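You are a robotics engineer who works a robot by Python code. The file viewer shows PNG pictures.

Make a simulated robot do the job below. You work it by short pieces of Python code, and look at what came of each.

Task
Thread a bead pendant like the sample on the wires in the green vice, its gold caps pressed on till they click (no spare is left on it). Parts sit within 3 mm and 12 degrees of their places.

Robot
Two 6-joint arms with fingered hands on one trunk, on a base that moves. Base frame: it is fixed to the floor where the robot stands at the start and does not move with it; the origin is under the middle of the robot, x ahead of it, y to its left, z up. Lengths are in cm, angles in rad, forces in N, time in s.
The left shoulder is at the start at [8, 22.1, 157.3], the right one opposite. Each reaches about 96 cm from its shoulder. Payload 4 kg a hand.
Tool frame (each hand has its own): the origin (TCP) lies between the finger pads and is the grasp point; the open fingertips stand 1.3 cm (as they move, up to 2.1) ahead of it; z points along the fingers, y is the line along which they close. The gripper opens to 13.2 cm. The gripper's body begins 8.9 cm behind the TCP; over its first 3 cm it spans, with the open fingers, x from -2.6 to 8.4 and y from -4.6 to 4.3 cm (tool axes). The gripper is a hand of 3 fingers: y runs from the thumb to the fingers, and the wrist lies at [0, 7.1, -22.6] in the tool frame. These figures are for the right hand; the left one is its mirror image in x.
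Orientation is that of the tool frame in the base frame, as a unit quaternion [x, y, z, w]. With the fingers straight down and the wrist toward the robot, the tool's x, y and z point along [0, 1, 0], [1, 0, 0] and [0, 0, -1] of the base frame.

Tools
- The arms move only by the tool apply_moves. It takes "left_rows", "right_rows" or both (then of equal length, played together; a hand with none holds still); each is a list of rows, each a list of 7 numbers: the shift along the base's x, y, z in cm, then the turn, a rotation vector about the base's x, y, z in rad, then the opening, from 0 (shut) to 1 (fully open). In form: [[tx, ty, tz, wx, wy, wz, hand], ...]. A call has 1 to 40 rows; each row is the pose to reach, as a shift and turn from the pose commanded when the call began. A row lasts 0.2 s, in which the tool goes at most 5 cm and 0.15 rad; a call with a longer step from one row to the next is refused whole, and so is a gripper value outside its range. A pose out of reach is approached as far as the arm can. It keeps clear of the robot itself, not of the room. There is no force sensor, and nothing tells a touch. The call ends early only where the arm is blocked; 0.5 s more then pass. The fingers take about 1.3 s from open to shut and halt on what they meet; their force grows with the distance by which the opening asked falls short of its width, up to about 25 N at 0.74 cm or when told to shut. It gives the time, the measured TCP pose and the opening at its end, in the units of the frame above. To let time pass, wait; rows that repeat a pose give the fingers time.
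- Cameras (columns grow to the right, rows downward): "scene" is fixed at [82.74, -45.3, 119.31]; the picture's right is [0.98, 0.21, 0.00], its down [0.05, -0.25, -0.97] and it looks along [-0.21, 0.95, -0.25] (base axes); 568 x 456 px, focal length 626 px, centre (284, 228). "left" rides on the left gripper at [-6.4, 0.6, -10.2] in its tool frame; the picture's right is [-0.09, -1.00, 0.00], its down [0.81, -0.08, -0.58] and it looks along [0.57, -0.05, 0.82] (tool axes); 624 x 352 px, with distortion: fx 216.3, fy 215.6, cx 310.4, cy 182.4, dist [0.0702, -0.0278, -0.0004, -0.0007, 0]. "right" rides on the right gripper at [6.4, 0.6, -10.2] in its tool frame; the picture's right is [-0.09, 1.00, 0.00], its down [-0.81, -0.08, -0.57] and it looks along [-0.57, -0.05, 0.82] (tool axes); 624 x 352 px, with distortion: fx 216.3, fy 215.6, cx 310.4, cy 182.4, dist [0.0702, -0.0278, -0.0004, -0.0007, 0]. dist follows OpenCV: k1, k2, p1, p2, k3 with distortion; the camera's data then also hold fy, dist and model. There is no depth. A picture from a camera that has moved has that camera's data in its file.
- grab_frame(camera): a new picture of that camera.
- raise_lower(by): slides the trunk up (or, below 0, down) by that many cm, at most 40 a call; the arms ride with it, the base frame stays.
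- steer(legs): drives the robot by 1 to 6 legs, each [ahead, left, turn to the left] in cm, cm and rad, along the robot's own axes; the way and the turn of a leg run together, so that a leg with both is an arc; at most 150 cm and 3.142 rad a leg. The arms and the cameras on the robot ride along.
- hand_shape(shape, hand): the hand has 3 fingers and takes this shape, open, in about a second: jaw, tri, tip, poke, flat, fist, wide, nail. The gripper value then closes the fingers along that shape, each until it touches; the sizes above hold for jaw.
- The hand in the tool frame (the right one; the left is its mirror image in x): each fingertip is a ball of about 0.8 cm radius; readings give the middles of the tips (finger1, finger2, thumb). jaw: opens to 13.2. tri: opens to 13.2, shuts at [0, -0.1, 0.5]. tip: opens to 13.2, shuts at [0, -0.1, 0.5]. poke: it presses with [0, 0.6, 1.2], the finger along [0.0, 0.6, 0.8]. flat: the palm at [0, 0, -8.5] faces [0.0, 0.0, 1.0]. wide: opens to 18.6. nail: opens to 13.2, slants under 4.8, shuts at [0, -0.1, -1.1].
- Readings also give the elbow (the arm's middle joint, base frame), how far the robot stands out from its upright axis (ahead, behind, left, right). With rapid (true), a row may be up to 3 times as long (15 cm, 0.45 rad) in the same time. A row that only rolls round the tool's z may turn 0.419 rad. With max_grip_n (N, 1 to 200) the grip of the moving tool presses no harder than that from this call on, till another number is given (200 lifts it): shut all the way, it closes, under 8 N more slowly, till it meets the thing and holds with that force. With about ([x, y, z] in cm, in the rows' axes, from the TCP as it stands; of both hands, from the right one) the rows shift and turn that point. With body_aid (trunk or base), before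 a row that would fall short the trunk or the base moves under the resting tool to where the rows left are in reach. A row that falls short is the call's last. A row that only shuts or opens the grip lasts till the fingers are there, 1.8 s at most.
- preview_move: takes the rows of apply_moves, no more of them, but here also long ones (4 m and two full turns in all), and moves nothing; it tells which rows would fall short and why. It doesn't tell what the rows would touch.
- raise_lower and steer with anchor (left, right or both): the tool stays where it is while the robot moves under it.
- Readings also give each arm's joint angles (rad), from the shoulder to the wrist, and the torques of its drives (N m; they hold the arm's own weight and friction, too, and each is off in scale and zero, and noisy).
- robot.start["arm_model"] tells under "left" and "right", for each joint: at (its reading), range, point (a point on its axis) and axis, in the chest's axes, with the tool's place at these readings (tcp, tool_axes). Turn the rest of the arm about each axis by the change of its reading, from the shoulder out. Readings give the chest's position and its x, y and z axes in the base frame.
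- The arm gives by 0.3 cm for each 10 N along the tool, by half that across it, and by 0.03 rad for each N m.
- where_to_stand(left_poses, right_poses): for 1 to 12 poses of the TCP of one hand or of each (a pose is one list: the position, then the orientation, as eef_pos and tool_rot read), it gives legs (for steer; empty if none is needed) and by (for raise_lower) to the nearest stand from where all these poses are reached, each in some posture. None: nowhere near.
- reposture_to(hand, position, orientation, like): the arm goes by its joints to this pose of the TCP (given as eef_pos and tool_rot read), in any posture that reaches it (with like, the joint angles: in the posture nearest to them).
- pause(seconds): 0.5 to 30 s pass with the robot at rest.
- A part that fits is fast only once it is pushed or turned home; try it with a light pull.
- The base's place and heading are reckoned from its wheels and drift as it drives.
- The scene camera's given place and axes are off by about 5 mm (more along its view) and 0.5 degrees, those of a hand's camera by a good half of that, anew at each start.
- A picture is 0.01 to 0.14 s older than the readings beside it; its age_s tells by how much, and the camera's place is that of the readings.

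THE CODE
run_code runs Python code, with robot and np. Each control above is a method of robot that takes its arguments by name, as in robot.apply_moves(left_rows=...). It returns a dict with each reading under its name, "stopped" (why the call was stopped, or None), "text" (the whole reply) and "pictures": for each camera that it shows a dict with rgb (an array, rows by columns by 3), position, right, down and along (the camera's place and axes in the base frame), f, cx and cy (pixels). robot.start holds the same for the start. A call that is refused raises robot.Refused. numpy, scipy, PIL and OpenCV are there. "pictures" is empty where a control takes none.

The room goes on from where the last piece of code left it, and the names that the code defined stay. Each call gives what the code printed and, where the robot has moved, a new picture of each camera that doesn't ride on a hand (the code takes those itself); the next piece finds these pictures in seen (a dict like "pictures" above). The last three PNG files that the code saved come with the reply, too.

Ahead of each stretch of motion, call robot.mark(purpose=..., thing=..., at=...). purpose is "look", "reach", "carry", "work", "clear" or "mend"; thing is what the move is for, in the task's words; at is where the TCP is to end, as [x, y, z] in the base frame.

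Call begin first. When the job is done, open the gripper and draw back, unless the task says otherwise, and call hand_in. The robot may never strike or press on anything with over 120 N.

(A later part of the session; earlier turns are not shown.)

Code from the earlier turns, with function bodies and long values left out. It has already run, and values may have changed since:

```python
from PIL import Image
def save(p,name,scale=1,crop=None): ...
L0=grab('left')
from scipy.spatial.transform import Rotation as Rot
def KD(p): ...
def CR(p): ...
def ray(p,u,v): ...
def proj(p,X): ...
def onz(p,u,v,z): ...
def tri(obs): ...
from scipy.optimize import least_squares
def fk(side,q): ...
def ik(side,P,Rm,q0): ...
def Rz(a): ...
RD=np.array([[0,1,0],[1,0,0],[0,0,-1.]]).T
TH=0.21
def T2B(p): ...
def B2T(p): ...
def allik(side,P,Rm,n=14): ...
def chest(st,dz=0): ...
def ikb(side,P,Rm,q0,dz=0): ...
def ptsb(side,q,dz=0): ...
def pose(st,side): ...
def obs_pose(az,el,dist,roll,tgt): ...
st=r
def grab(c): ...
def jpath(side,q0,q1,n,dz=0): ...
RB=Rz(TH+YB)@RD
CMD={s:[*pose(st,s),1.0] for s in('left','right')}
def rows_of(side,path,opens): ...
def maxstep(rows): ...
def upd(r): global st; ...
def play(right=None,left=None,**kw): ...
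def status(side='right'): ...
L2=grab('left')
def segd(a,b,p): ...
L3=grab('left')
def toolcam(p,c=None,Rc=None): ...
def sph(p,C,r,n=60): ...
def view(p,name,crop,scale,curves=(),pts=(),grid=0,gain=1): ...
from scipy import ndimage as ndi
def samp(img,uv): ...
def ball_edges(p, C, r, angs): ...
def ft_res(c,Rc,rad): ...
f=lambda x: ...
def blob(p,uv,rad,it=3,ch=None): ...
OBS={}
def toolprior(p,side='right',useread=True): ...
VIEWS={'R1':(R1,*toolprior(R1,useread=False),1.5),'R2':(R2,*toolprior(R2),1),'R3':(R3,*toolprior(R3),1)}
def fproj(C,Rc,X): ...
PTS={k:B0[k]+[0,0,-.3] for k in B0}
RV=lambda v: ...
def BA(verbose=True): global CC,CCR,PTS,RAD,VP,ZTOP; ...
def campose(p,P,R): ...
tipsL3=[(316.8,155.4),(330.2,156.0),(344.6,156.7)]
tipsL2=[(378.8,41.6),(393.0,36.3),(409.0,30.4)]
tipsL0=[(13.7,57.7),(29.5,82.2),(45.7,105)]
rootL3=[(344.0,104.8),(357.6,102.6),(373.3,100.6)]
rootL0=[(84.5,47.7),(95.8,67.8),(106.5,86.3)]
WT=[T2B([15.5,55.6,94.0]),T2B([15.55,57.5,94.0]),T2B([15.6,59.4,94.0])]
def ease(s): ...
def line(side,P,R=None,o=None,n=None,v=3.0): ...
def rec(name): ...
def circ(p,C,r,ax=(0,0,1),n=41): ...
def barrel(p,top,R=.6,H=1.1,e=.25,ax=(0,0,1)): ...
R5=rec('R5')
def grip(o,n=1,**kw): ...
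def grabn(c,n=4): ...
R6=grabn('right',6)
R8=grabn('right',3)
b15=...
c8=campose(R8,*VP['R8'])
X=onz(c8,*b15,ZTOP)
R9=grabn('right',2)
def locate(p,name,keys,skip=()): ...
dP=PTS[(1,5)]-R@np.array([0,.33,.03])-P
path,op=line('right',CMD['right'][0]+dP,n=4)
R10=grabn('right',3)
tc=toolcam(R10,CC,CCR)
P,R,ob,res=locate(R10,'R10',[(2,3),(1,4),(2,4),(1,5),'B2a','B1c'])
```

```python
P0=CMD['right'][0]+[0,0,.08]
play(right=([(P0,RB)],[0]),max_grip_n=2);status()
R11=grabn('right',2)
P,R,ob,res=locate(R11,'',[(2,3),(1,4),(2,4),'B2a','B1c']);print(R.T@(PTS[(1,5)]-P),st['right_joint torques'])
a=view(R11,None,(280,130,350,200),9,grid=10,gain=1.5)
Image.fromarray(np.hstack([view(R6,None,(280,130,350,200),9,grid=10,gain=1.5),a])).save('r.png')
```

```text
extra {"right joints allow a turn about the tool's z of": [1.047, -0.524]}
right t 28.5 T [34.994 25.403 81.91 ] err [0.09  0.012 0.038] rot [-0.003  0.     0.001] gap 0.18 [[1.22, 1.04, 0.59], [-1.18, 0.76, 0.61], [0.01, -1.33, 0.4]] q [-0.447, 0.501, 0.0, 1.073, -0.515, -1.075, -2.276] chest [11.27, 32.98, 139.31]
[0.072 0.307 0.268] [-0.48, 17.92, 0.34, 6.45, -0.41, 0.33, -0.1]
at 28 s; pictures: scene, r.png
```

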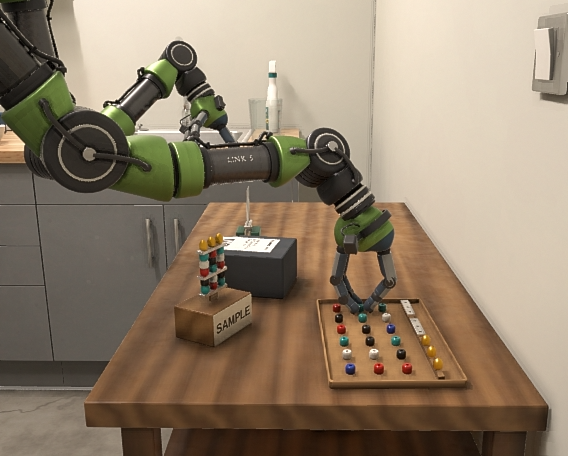

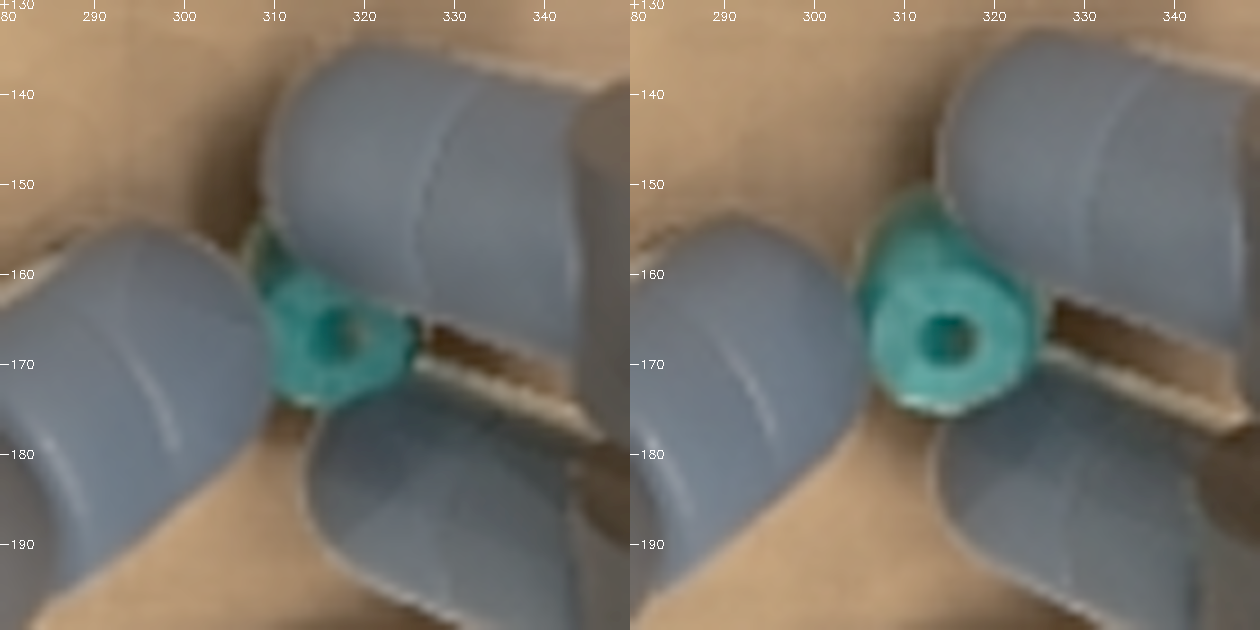

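```python
robot.mark(purpose='carry',thing='teal bead',at=list(map(float,WT[2]+[0,0,1])))
P0=CMD['right'][0];play(right=([(P0+[0,0,z],RB) for z in (.5,1.2,1.6)],[0]*3));status()
R12=grabn('right',2)
Image.fromarray(np.hstack([view(p,None,(280,130,350,200),9,grid=10,gain=1.5) for p in (R11,R12)])).save('r.png')
view(grabn('scene',3),'s.png',(335,270,395,325),14,gain=1.5)
```

```text
extra {"right joints allow a turn about the tool's z of": [1.222, -0.524]}
right t 29.6 T [34.856 25.33  83.28 ] err [-0.03  -0.088 -0.192] rot [-0.004 -0.001  0.001] gap 0.11 [[1.22, 1.04, 0.59], [-1.16, 0.78, 0.35], [-0.04, -1.15, 0.43]] q [-0.447, 0.492, 0.0, 1.127, -0.504, -1.117, -2.302] chest [11.34, 32.99, 139.31]
at 30 s; pictures: scene, r.png, s.png
```

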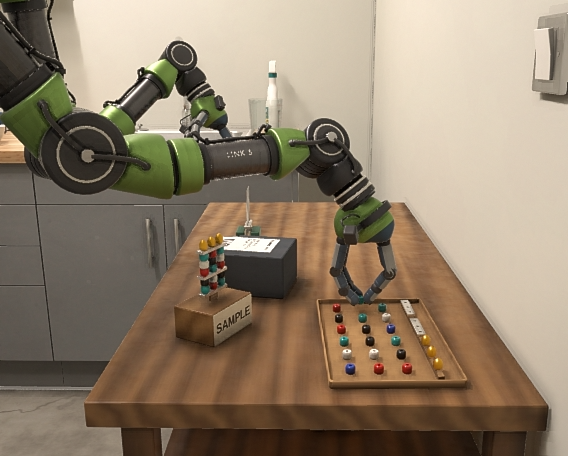

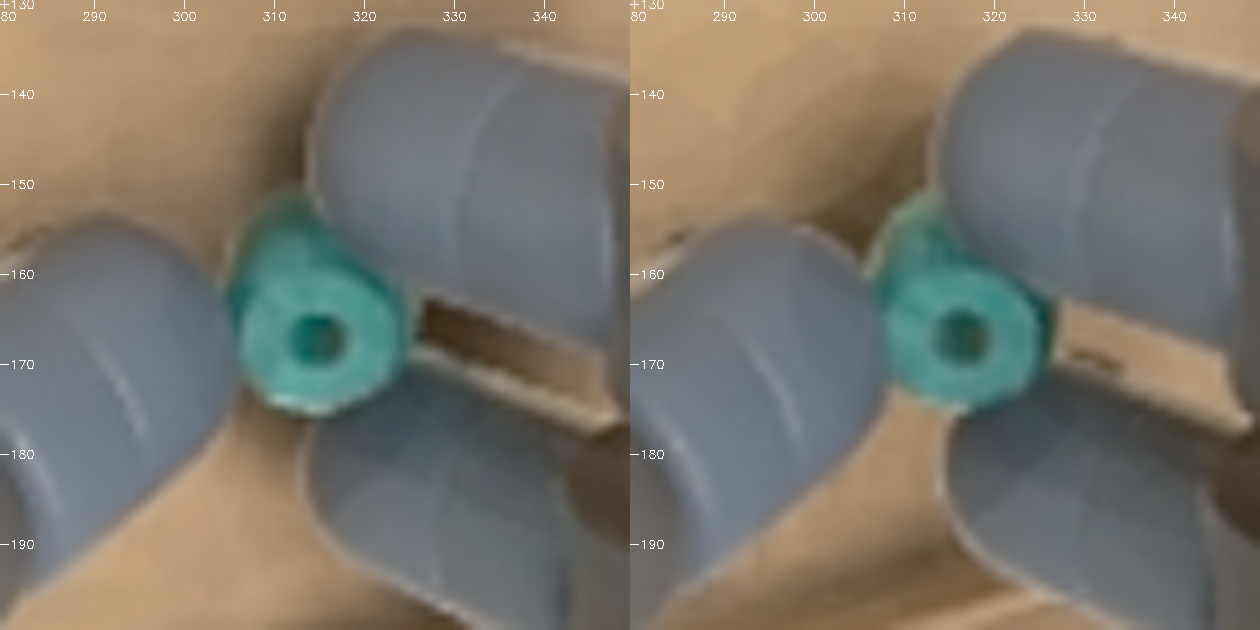

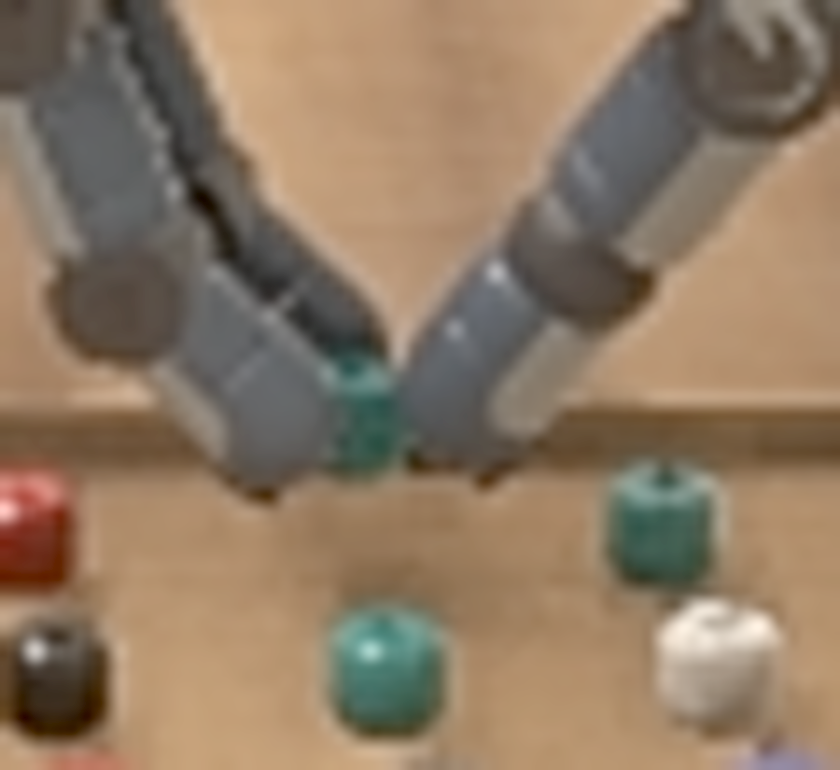

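```python
def hole(p,guess=(316.5,167.3)):
    # centre of the bead's hole: fit of a round template to the edge of the hole
    img=p['rgb'].astype(float);g=ndi.gaussian_filter(img.max(2),.6)
    a=np.linspace(0,2*np.pi,32,endpoint=False);E=np.c_[np.cos(a),.88*np.sin(a)]
    best=None
    for du in np.arange(-4,4.01,.1):
        c=np.c_[np.full(81,guess[0]+du),guess[1]+np.arange(-4,4.01,.1)]
        d=samp(g,c[:,None]+E*4.3)-samp(g,c[:,None]+E*2.2)
        sc=np.mean(np.sign(d)*np.sqrt(np.abs(d)),1);i=np.argmax(sc)
        if best is None or sc[i]>best[0]: best=(sc[i],c[i])
    return best[1]
print(hole(R5),hole(R10),hole(R11),hole(R12))
play(right=line('right',CMD['right'][0]+[0,0,2.5],n=4));status()
R13=grabn('right',2);print(hole(R13))
Image.fromarray(np.hstack([view(p,None,(280,130,350,200),9,pts=[hole(p)],grid=10,gain=1.5) for p in (R12,R13)])).save('r.png')
```

```text
[318.8 167.1] [317.  168.4] [315.  167.3] [316.4 167.1]
extra {"right joints allow a turn about the tool's z of": [1.396, -0.524]}
right t 30.9 T [34.811 25.453 85.84 ] err [-0.1    0.022 -0.132] rot [-0.004  0.002  0.001] gap 0.11 [[1.22, 1.04, 0.59], [-1.16, 0.78, 0.35], [-0.04, -1.15, 0.43]] q [-0.449, 0.49, 0.0, 1.206, -0.489, -1.185, -2.339] chest [11.34, 33.0, 139.31]
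[316.5 167.1]
at 31 s; pictures: scene, r.png
```

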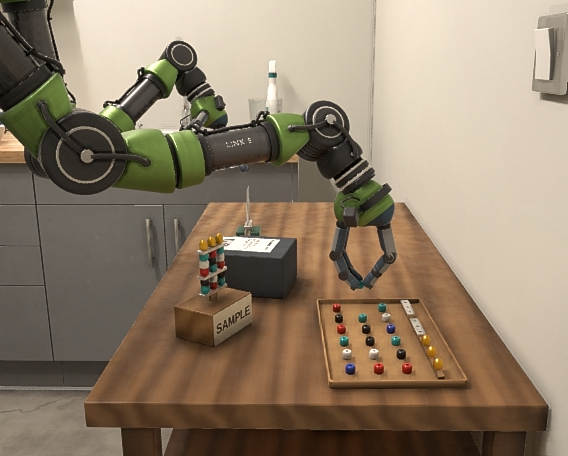

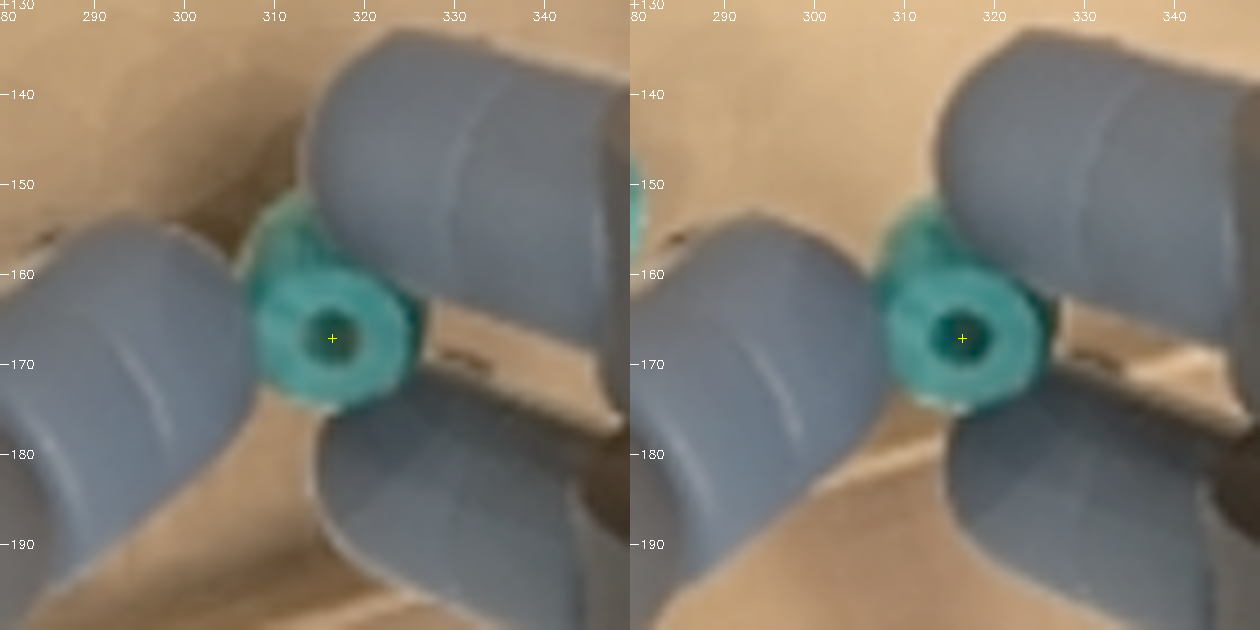

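```python
def bez(ctrl,R1=None,o=None,v=4.0,n=None,side='right',rs=(0,1)):
    P0,R0_,o0=CMD[side];C=np.array([P0]+[np.array(c,float) for c in ctrl]);R1=R0_ if R1 is None else R1
    from math import comb
    t=np.linspace(0,1,400);m=len(C)-1
    cur=sum(comb(m,i)*((1-t)**(m-i)*t**i)[:,None]*C[i] for i in range(m+1))
    s=np.r_[0,np.cumsum(np.linalg.norm(np.diff(cur,axis=0),axis=1))];w=Rot.from_matrix(R1@R0_.T).as_rotvec()
    if n is None: n=max(3,int(np.ceil(max(s[-1]*1.5/v,np.linalg.norm(w)*1.5/(rs[1]-rs[0])/.11))))
    path=[]
    for i in range(1,n+1):
        u=ease(i/n)*s[-1];P=np.array([np.interp(u,s,cur[:,j]) for j in range(3)])
        path.append((P,RV(w*ease(np.clip((i/n-rs[0])/(rs[1]-rs[0]),0,1)))@R0_))
    return path,[o0 if o is None else o]*n
def intool(p,uv,z):
    return onz(toolcam(p,CC,CCR),uv[0],uv[1],z)
HB=intool(R13,hole(R13),.28);print(HB)
RW2=Rz(TH+2.9)@RD
P1=WT[2]-RW2@[HB[0],HB[1],6.5]
P0=CMD['right'][0]
pa=bez([P0+[0,0,13],(P0+P1)/2*[1,1,0]+[0,0,102],P1],RW2)
print([B2T(p[0]).round(1).tolist() for p in pa[0]])
play(right=pa);status()
R14=rec('R14');L14=grab('left');c=campose(R14,*VIEWS['R14'][1:3]);print(hole(R14))
view(R14,'r.png',(200,0,440,200),5,pts=[proj(c,w) for w in WT]+[proj(c,w-[0,0,7.2]) for w in WT],grid=10)
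view(L14,'l.png',(230,60,430,260),5,grid=10)
```

```text
[0.079 0.269 0.28 ]
[[34.9, 25.4, 86.4], [34.9, 25.5, 87.5], [34.7, 25.8, 89.3], [34.2, 26.7, 91.5], [33.3, 28.2, 93.8], [32.1, 30.4, 95.8], [30.6, 33.1, 97.5], [28.9, 36.2, 98.7], [27.1, 39.4, 99.6], [25.2, 42.7, 100.2], [23.4, 45.9, 100.6], [21.7, 49.0, 100.8], [20.1, 51.9, 100.9], [18.7, 54.4, 100.8], [17.5, 56.4, 100.7], [16.6, 58.0, 100.6], [16.1, 59.1, 100.5], [15.9, 59.4, 100.5]]
extra {"right joints allow a turn about the tool's z of": [0.698, -1.047]}
right t 35.1 T [ 15.855  59.42  100.28 ] err [-0.026  0.002 -0.22 ] rot [-0.003 -0.003  0.   ] gap 0.1 [[1.23, 0.92, 0.59], [-1.16, 0.78, 0.35], [-0.04, -1.15, 0.43]] q [-1.079, 0.869, 0.0, 0.958, -0.675, -1.607, -1.927] chest [11.1, 33.16, 139.35]
[316.3 167.1]
at 35 s; pictures: scene, r.png, l.png
```

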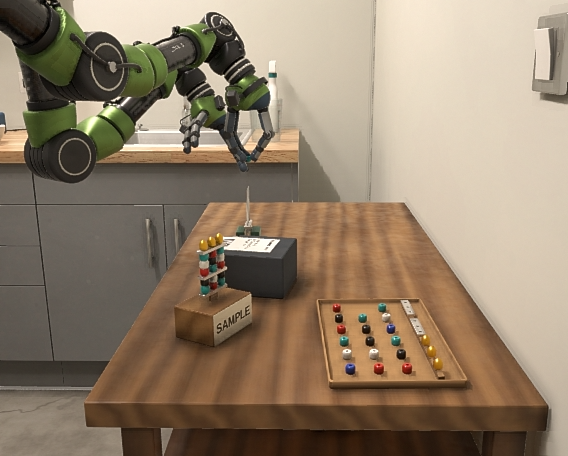

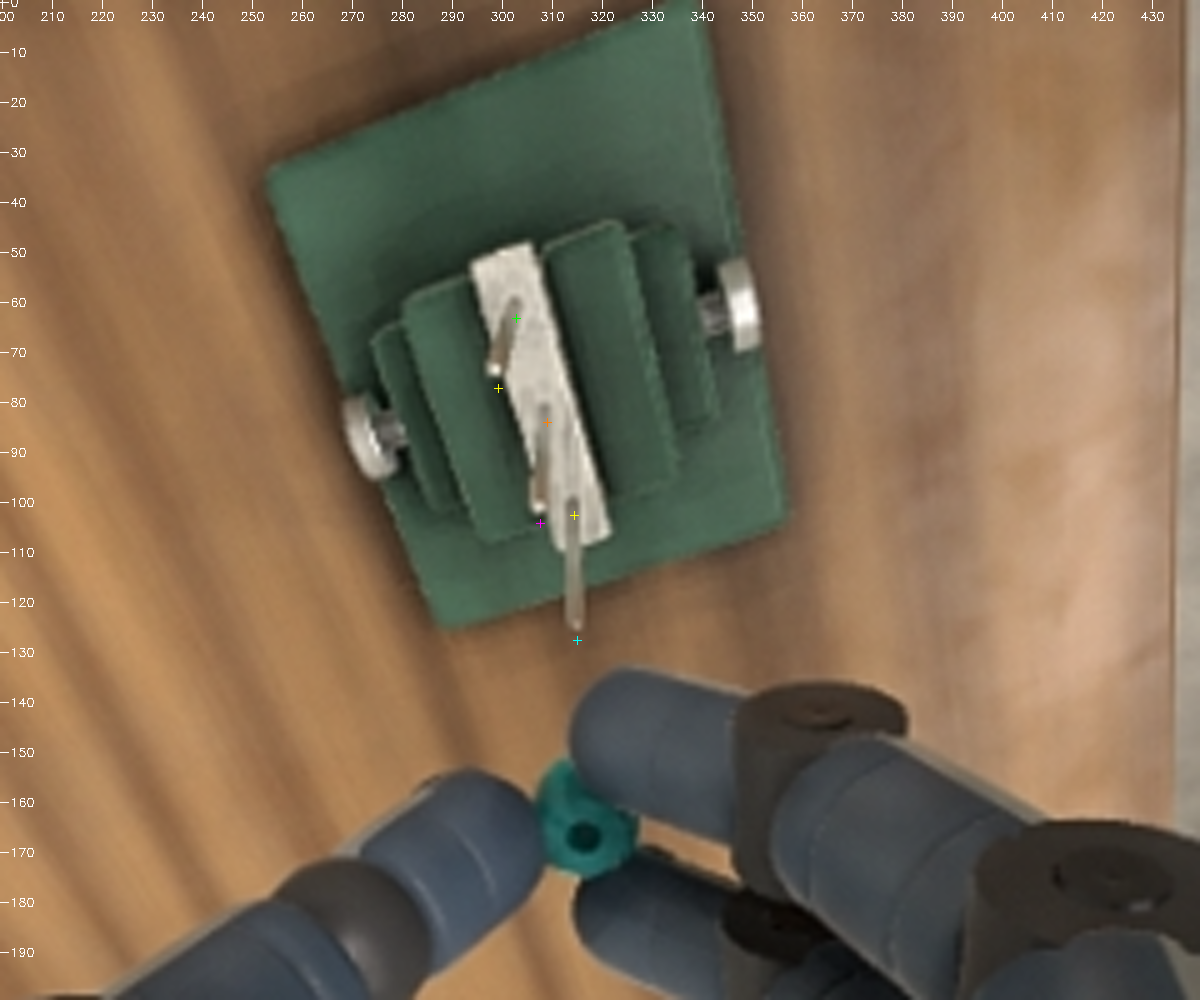

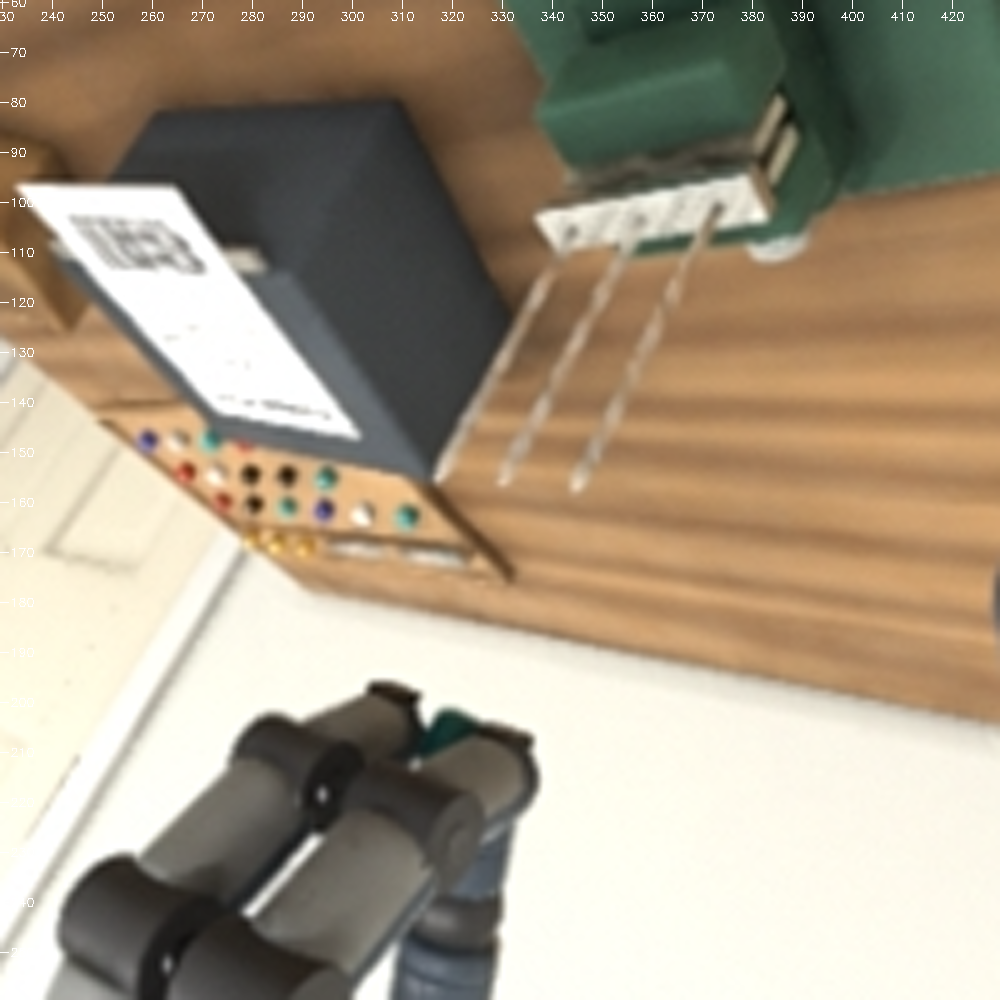

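```python
R14=grabn('right',5);VIEWS['R14']=(R14,*VIEWS['R14'][1:])
view(R14,'r.png',(280,42,340,132),14,grid=5)
L14=grabn('left',5)
view(L14,'l.png',(295,135,365,225),14,grid=5)
```

```text
at 35 s; pictures: r.png, l.png
```

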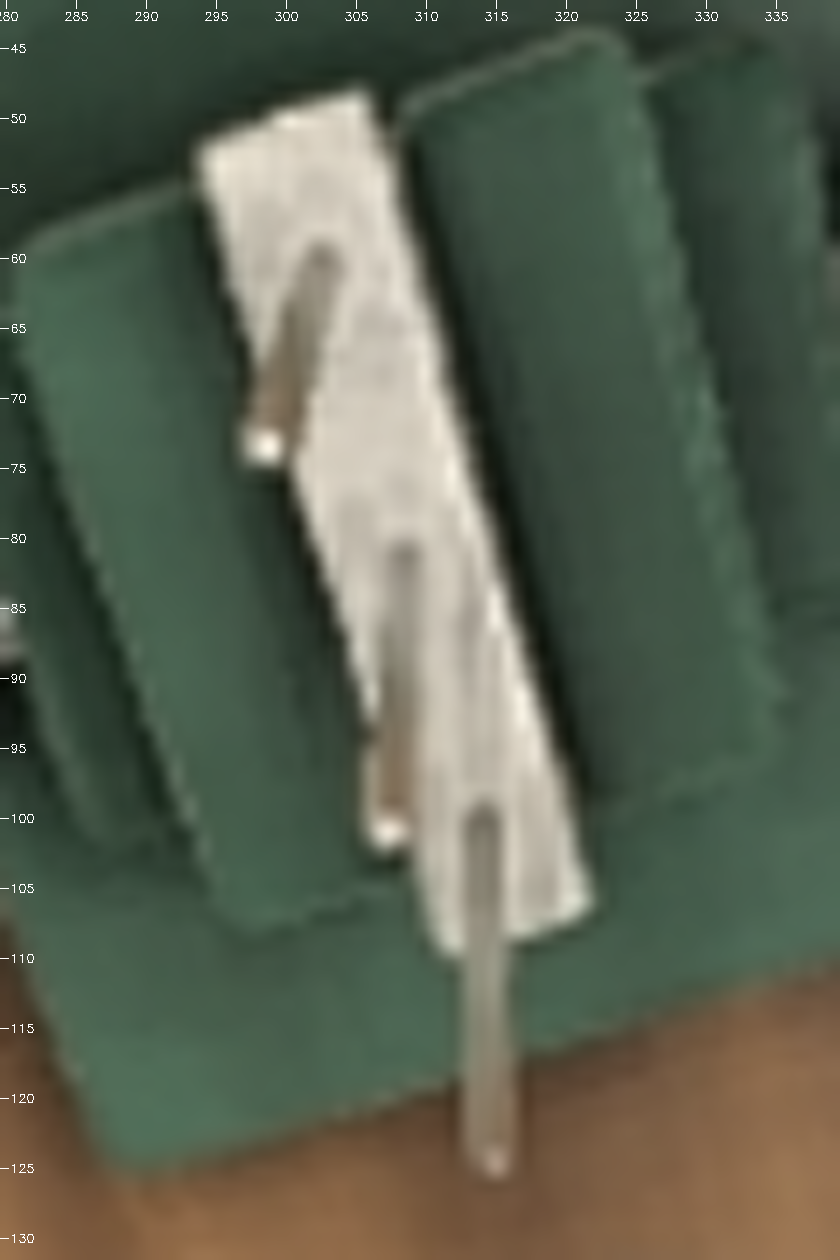

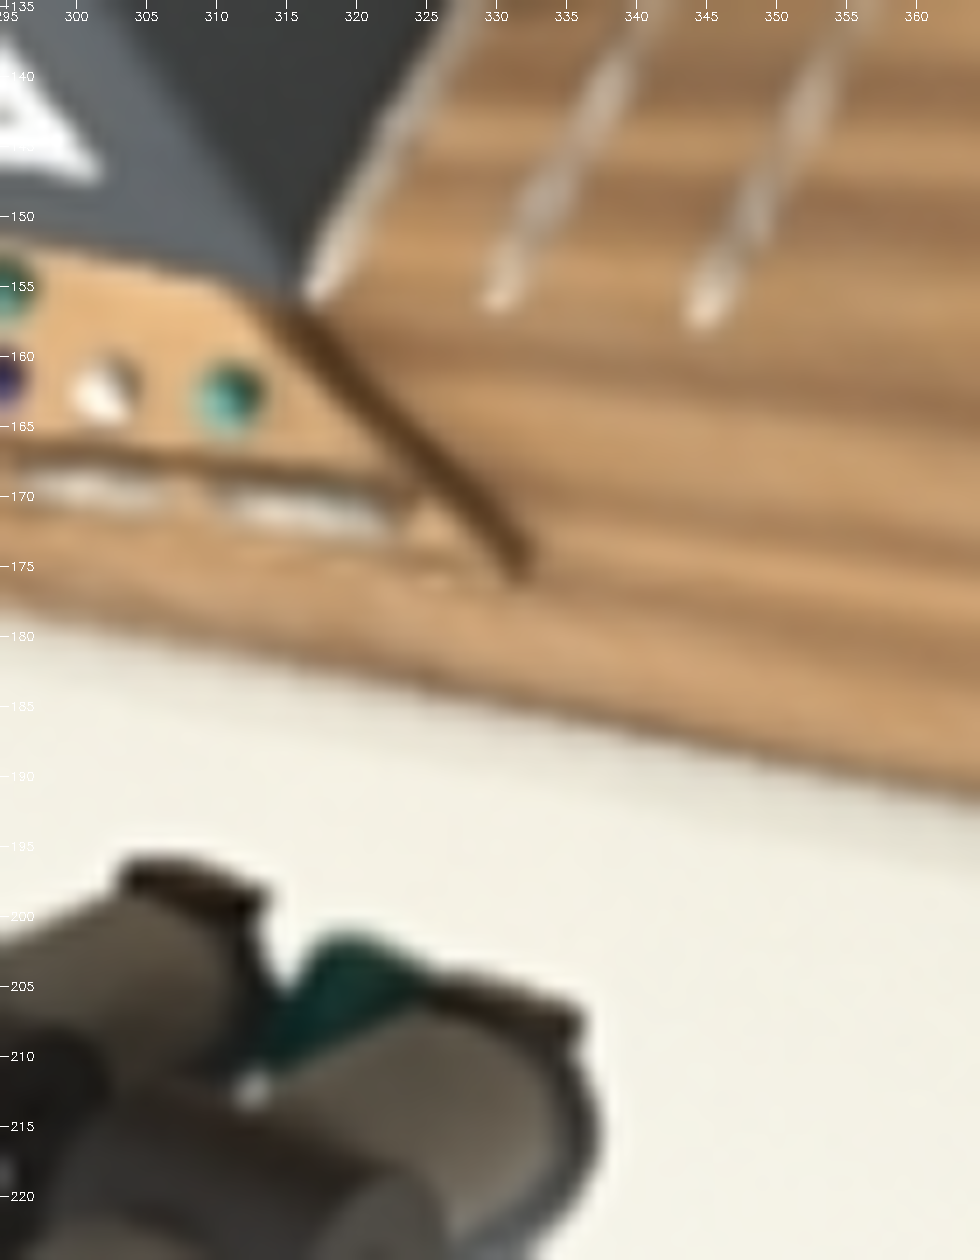

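```python
WOBS={'R14':{('t',0):(298.6,73.3),('t',1):(307.3,100.9),('t',2):(314.9,124.6),('r',0):(302.6,60.2),('r',1):(308.4,81.5),('r',2):(314.1,100.2)},
      'R3':{('t',0):(560.0,306.9),('t',1):(555.6,314.0),('t',2):(552.3,321.6),('r',0):(513,254.8),('r',1):(511.5,262)}}
LOBS=[(L3,{**{('t',i):tipsL3[i] for i in range(3)},**{('r',i):rootL3[i] for i in range(3)}}),(L2,{('t',i):tipsL2[i] for i in range(3)}),(L0,{**{('t',i):tipsL0[i] for i in range(3)},**{('r',i):rootL0[i] for i in range(3)}})]
def wpt(w,key):
    c,a,pit,Lw=w[:3],w[3],w[4],w[5];d=np.array([-np.sin(a),np.cos(a),0])
    return c+d*pit*(key[1]-1)-[0,0,Lw if key[0]=='r' else 0]
def WFIT(verbose=True):
    global WM,WT,WP
    vs=list(WOBS);nl=len(LOBS)
    def f(x):
        w=x[:6];out=[[(w[4]-1.893)/.006]]
        for j,v in enumerate(vs):
            d=x[6+6*j:12+6*j];P,R=VP[v] if v in VP else VIEWS[v][1:3];Rt=RV(d[3:])@R;kk=list(WOBS[v]);sg=.5 if v=='R3' else .25
            out+=[d[:3]/.08,d[3:]/.003,((fproj(P+d[:3]+Rt@CC,Rt@CCR,[wpt(w,k) for k in kk])-np.array([WOBS[v][k] for k in kk]))/sg).ravel()]
        for j,(p,ob) in enumerate(LOBS):
            d=x[6+6*(len(vs)+j):12+6*(len(vs)+j)];kk=list(ob)
            out+=[d[:3]/.25,d[3:]/.006,((fproj(p['position']+d[:3],RV(d[3:])@CR(p).T,[wpt(w,k) for k in kk])-np.array([ob[k] for k in kk]))/.5).ravel()]
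        return np.concatenate(out)
    s=least_squares(f,np.r_[WT[1],TH,1.9,7.2,np.zeros(6*(len(vs)+nl))],loss='soft_l1',f_scale=2,x_scale='jac')
    WM=s.x[:6];WT=[wpt(WM,('t',i)) for i in range(3)];WP={}
    cov=np.linalg.inv(s.jac.T@s.jac)
    for j,v in enumerate(vs):
        d=s.x[6+6*j:12+6*j];P,R=VP[v] if v in VP else VIEWS[v][1:3];WP[v]=(P+d[:3],RV(d[3:])@R)
        J=np.zeros((3,len(s.x)));J[:,:3]=np.eye(3);J[:,6+6*j:9+6*j]=-np.eye(3)
        if verbose: print(v,d,'rel sd',np.sqrt(np.diag(J@cov@J.T)),'res',(fproj(WP[v][0]+WP[v][1]@CC,WP[v][1]@CCR,[wpt(WM,k) for k in WOBS[v]])-np.array(list(WOBS[v].values()))).round(2).tolist())
    if verbose: print(B2T(WM[:3]),WM[3]-TH,WM[4:],np.sqrt(np.diag(cov))[:6],s.cost)
WFIT()
P,R=WP['R14'];print('tip in tool',R.T@(WT[2]-P),'vertical in tool',R.T@[0,0,-1],'cmd-P',CMD['right'][0]-P)
```

```text
R14 [-0.008  0.016 -0.001 -0.     0.001 -0.001] rel sd [0.021 0.028 0.088] res [[0.12, -0.0], [-0.02, -0.05], [-0.18, 0.12], [-0.1, 0.15], [0.2, -0.19], [0.0, -0.04]]
R3 [ 0.019  0.03  -0.012 -0.    -0.    -0.002] rel sd [0.09  0.1   0.092] res [[-0.37, 0.01], [0.16, 0.27], [-0.15, -0.5], [0.26, -0.07], [0.04, 0.38]]
[15.479 57.274 94.057] -0.029085592370527963 [1.895 7.253] [0.07  0.074 0.09  0.005 0.006 0.041] 6.5148585103473975
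tip in tool [0.352 0.256 6.327] vertical in tool [-0.002  0.002  1.   ] cmd-P [ 0.031 -0.047  0.116]
at 35 s; pictures: none, as the robot has not moved
```

```python
HB=intool(R14,hole(R14),.28)
dP=WT[2]-R@np.array([HB[0],HB[1],2.0])-P;print(dP)
play(right=line('right',CMD['right'][0]+dP,n=5));status()
R15=grabn('right',4);VIEWS['R15']=(R15,*toolprior(R15),1);OBS['R15']={};c=campose(R15,*VIEWS['R15'][1:3]);print(hole(R15))
view(R15,'r.png',(275,50,345,180),9,pts=[proj(c,wpt(WM,(a,i))) for a in 'tr' for i in range(3)],grid=5)
L15=grabn('left',4);view(L15,'l.png',(305,125,375,195),14,grid=5)
```

```text
[ 0.    -0.281 -4.326]
extra {"right joints allow a turn about the tool's z of": [0.524, -1.047]}
right t 36.5 T [15.852 59.165 96.04 ] err [ 0.024  0.034 -0.134] rot [-0.003 -0.003  0.   ] gap 0.1 [[1.23, 0.92, 0.59], [-1.16, 0.78, 0.35], [-0.04, -1.15, 0.43]] q [-1.079, 0.841, 0.0, 0.885, -0.675, -1.529, -1.864] chest [11.11, 33.16, 139.35]
[316.5 167.1]
at 36 s; pictures: scene, r.png, l.png
```

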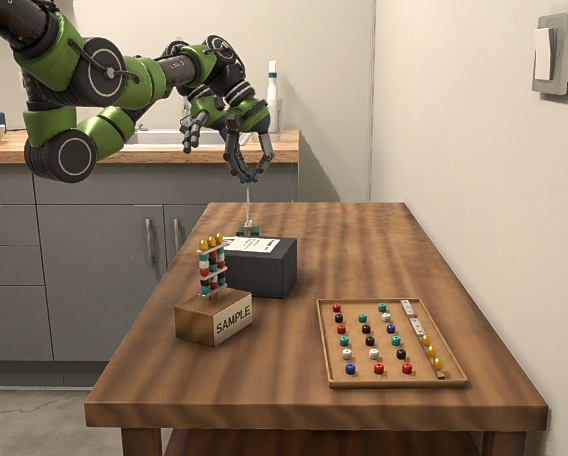

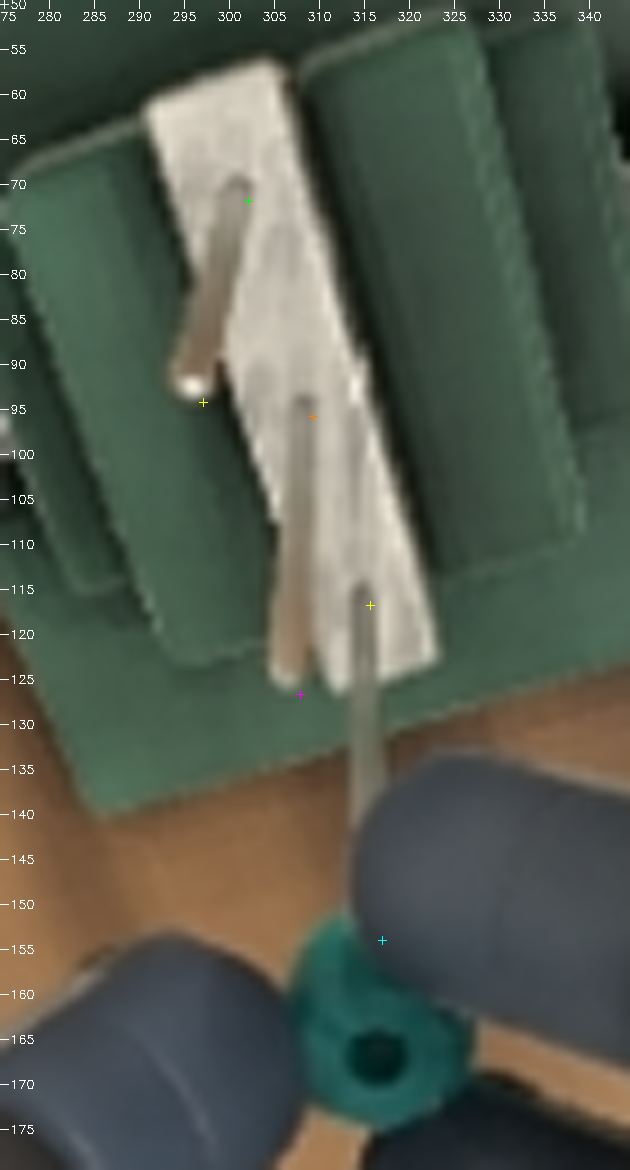

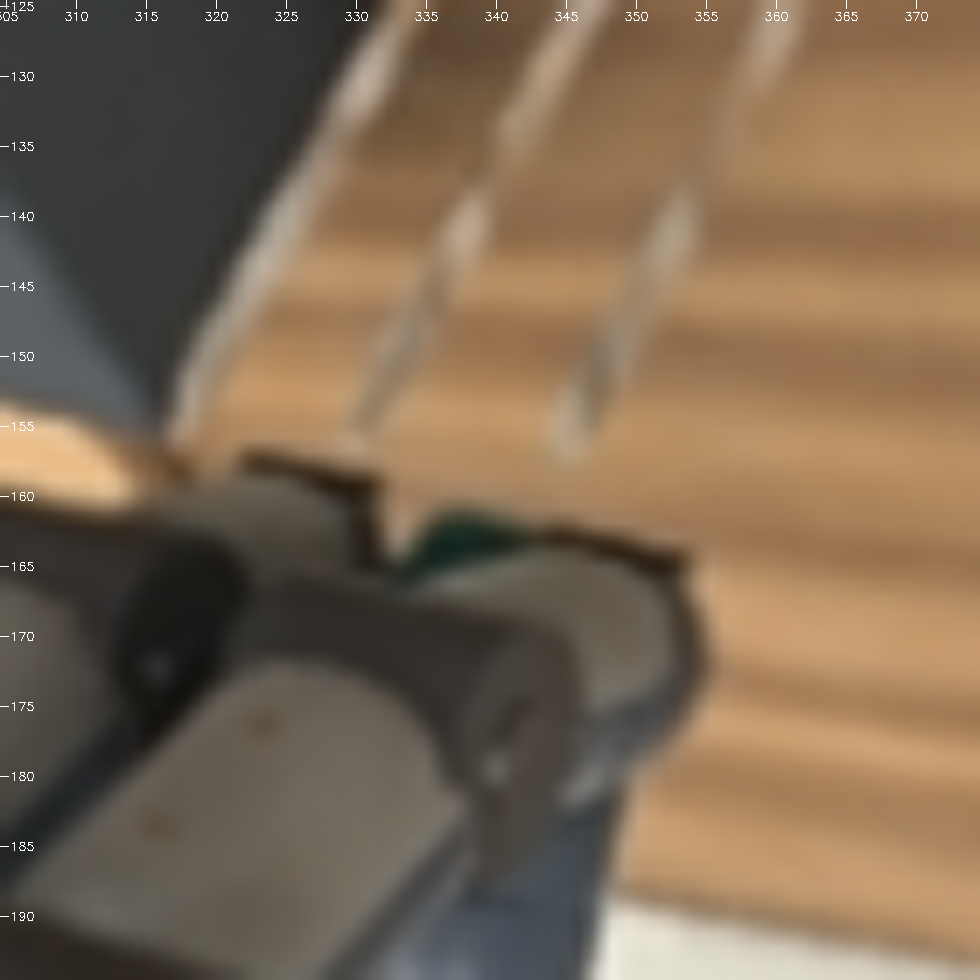

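```python
WOBS['R15']={('t',0):(295.8,92.3),('t',1):(306.5,124.6),('r',0):(300.9,70.4),('r',1):(308.2,94.6),('r',2):(314.8,115.7)}
WFIT()
P,R=WP['R15'];print('tip in tool',R.T@(WT[2]-P),'HB',intool(R15,hole(R15),.28),'cmd-P',CMD['right'][0]-P)
# left camera registered on the wires
def leftcam(p,ob):
    kk=list(ob)
    def f(d): return np.r_[d[:3]/.25,d[3:]/.006,((fproj(p['position']+d[:3],RV(d[3:])@CR(p).T,[wpt(WM,k) for k in kk])-np.array([ob[k] for k in kk]))/.3).ravel()]
    d=least_squares(f,np.zeros(6)).x;q=dict(p);q['position']=p['position']+d[:3];q['right'],q['down'],q['along']=(RV(d[3:])@CR(p).T).T;return q
LC=leftcam(L15,{('t',0):(316.9,156.1),('t',1):(329.9,156.8),('t',2):(344.4,157.8),('r',0):(343.8,105.6),('r',1):(357.3,103.5),('r',2):(373.0,101.4)})
def lview(p):
    q=dict(LC);q['rgb']=p['rgb'];return q
top=P+R@intool(R15,hole(R15),.28)
cv=[barrel(LC,top)]+[proj(LC,[wpt(WM,('r',i)),wpt(WM,('t',i))+[0,0,2*(i==2)]]) for i in range(3)]+[sph(LC,P+R@np.array(t),.78) for t in st['right_fingertips'][:2]]
a=view(lview(L15),None,(310,140,365,190),14,cv,grid=5)
P4,R4_=WP['R14'];top4=P4+R4_@intool(R14,hole(R14),.28)
b=view(lview(L14),None,(295,180,345,230),14,[barrel(LC,top4)]+[sph(LC,P4+R4_@np.array(t),.78) for t in st['right_fingertips'][:2]],grid=5)
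Image.fromarray(np.hstack([a,b])).save('l.png')
```

```text
R14 [ 0.017 -0.026 -0.019 -0.     0.001 -0.001] rel sd [0.021 0.027 0.084] res [[0.1, 0.0], [-0.03, -0.07], [-0.19, 0.08], [-0.1, 0.16], [0.21, -0.18], [0.01, -0.04]]
R3 [ 0.022  0.027 -0.028 -0.001 -0.001 -0.002] rel sd [0.082 0.092 0.087] res [[-0.39, -0.03], [0.14, 0.25], [-0.15, -0.5], [0.27, -0.07], [0.06, 0.39]]
R15 [-0.033  0.055  0.041  0.     0.002 -0.   ] rel sd [0.016 0.027 0.085] res [[-0.14, -0.16], [0.1, 0.24], [0.15, 0.16], [0.08, -0.11], [-0.12, -0.08]]
[15.499 57.229 94.024] -0.02864910083974323 [1.896 7.244] [0.054 0.059 0.078 0.004 0.006 0.039] 9.027719773956619
tip in tool [0.093 0.257 2.103] HB [0.079 0.269 0.28 ] cmd-P [ 0.001 -0.019  0.047]
at 36 s; pictures: l.png
```

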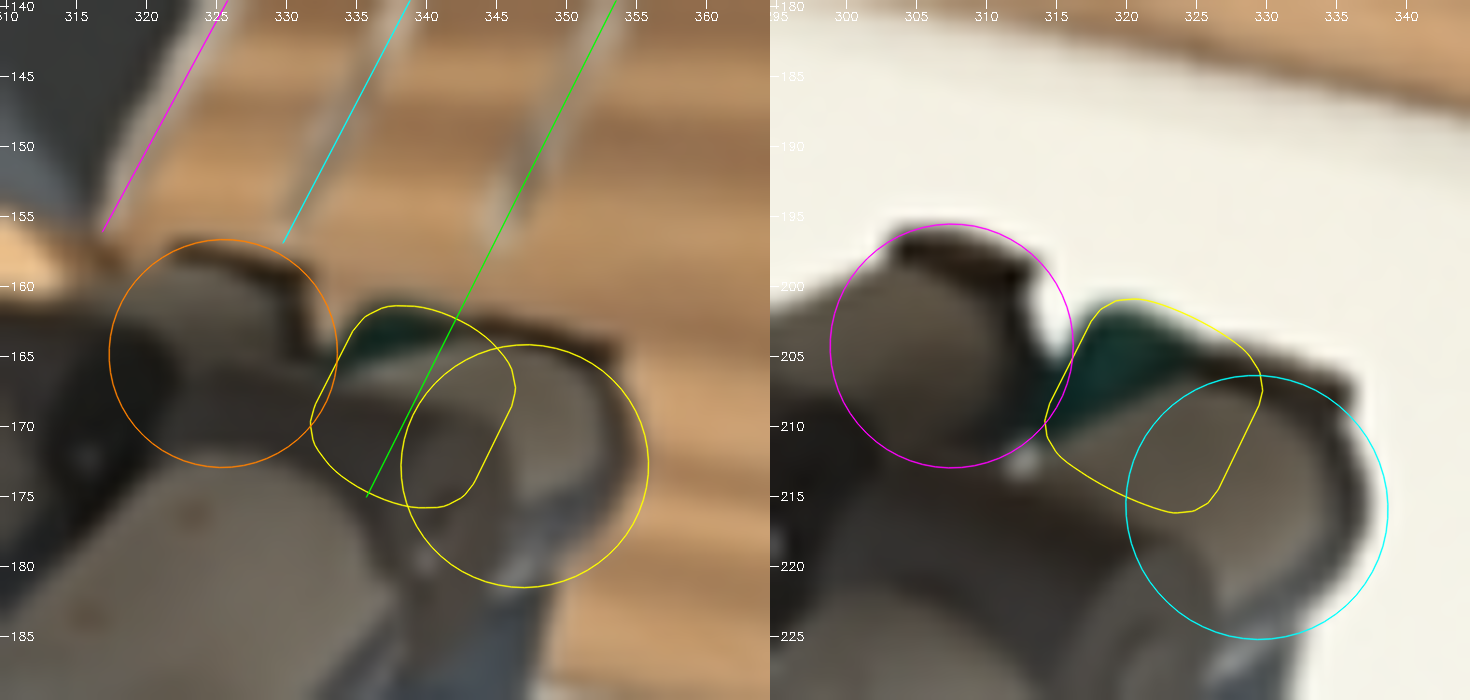

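```python
P0=CMD['right'][0];dl=R@np.array([.014,-.012,0])
play(right=([(P0+dl-[0,0,z],CMD['right'][1]) for z in (.4,.75,1.1,1.55,2.0)],[0]*5));status()
R16=grabn('right',2);L16=grabn('left',2);print(hole(R16),st['right_joint torques'],R15['st']['right_joint torques'])
a=view(R16,None,(280,110,350,190),9,grid=10,gain=1.3);b=view(L16,None,(305,105,375,185),9,grid=10)
Image.fromarray(np.hstack([a,b])).save('r.png')
```

```text
extra {"right joints allow a turn about the tool's z of": [0.349, -1.047]}
right t 37.8 T [15.688 59.118 94.03 ] err [-0.138 -0.032 -0.144] rot [-0.004 -0.001 -0.002] gap 0.1 [[1.23, 0.92, 0.59], [-1.16, 0.78, 0.35], [-0.04, -1.15, 0.43]] q [-1.079, 0.845, 0.0, 0.82, -0.679, -1.482, -1.826] chest [11.11, 33.15, 139.35]
[313.  170.4] [-1.16, 24.89, 0.43, 7.07, -0.61, 0.34, 0.06] [-0.89, 24.06, 0.35, 7.36, -0.61, 0.29, 0.01]
at 38 s; pictures: scene, r.png
```

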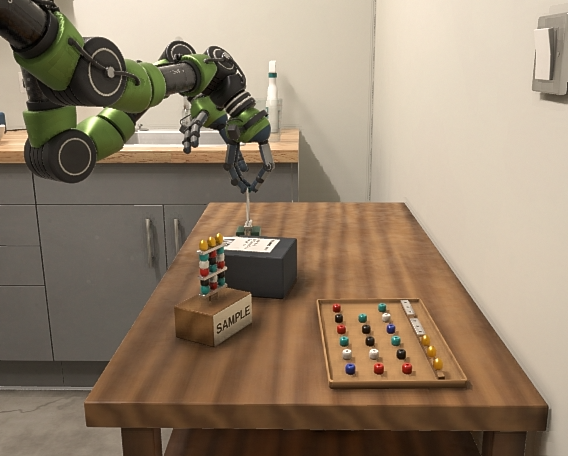

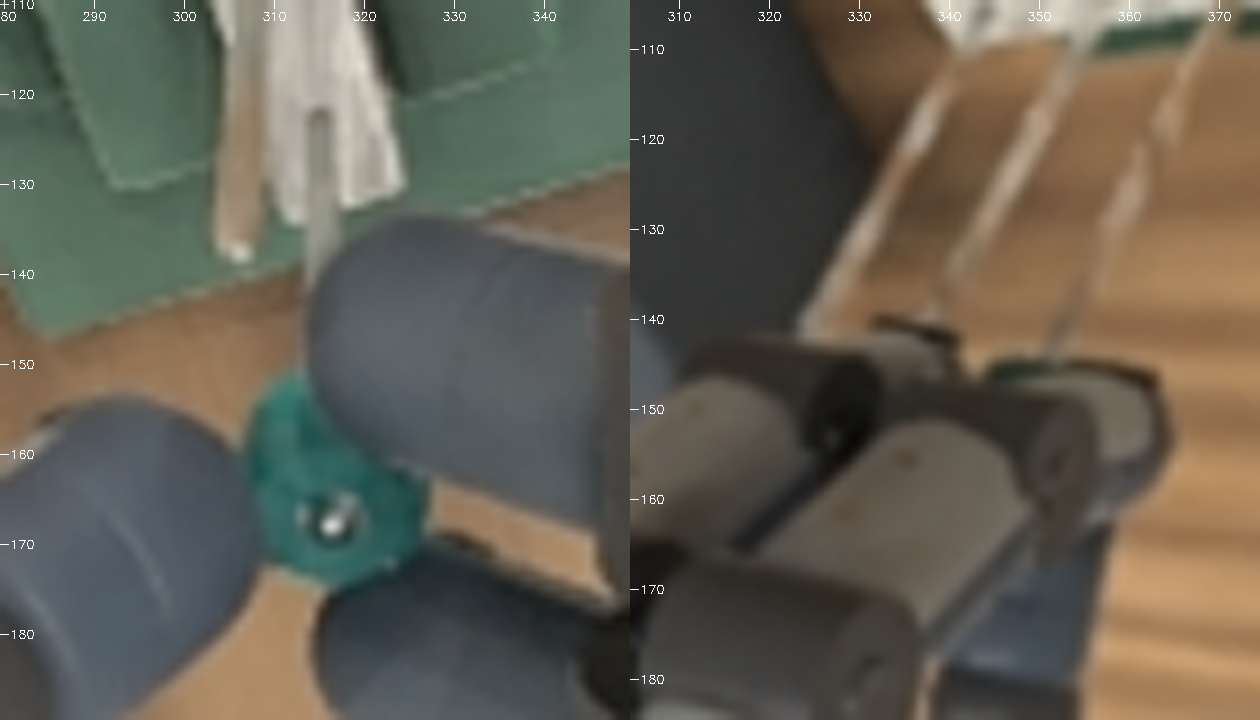

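```python
robot.mark(purpose='clear',thing='teal bead',at=list(map(float,CMD['right'][0])))
grip(.09);status()
R17=grabn('right',2);L17=grabn('left',2)
a=view(R17,None,(270,60,360,190),7,grid=10,gain=1.3);b=view(L17,None,(300,70,390,200),7,grid=10)
Image.fromarray(np.hstack([a,b])).save('r.png')
```

```text
extra {"right joints allow a turn about the tool's z of": [0.349, -1.047]}
right t 39.0 T [15.693 59.138 94.02 ] err [-0.138 -0.012 -0.154] rot [-0.003 -0.003  0.   ] gap 1.09 [[1.24, 1.44, 0.62], [-1.24, 1.42, 0.48], [-0.06, -1.62, 0.51]] q [-1.079, 0.845, 0.0, 0.82, -0.679, -1.48, -1.826] chest [11.1, 33.16, 139.35]
at 39 s; pictures: scene, r.png
```

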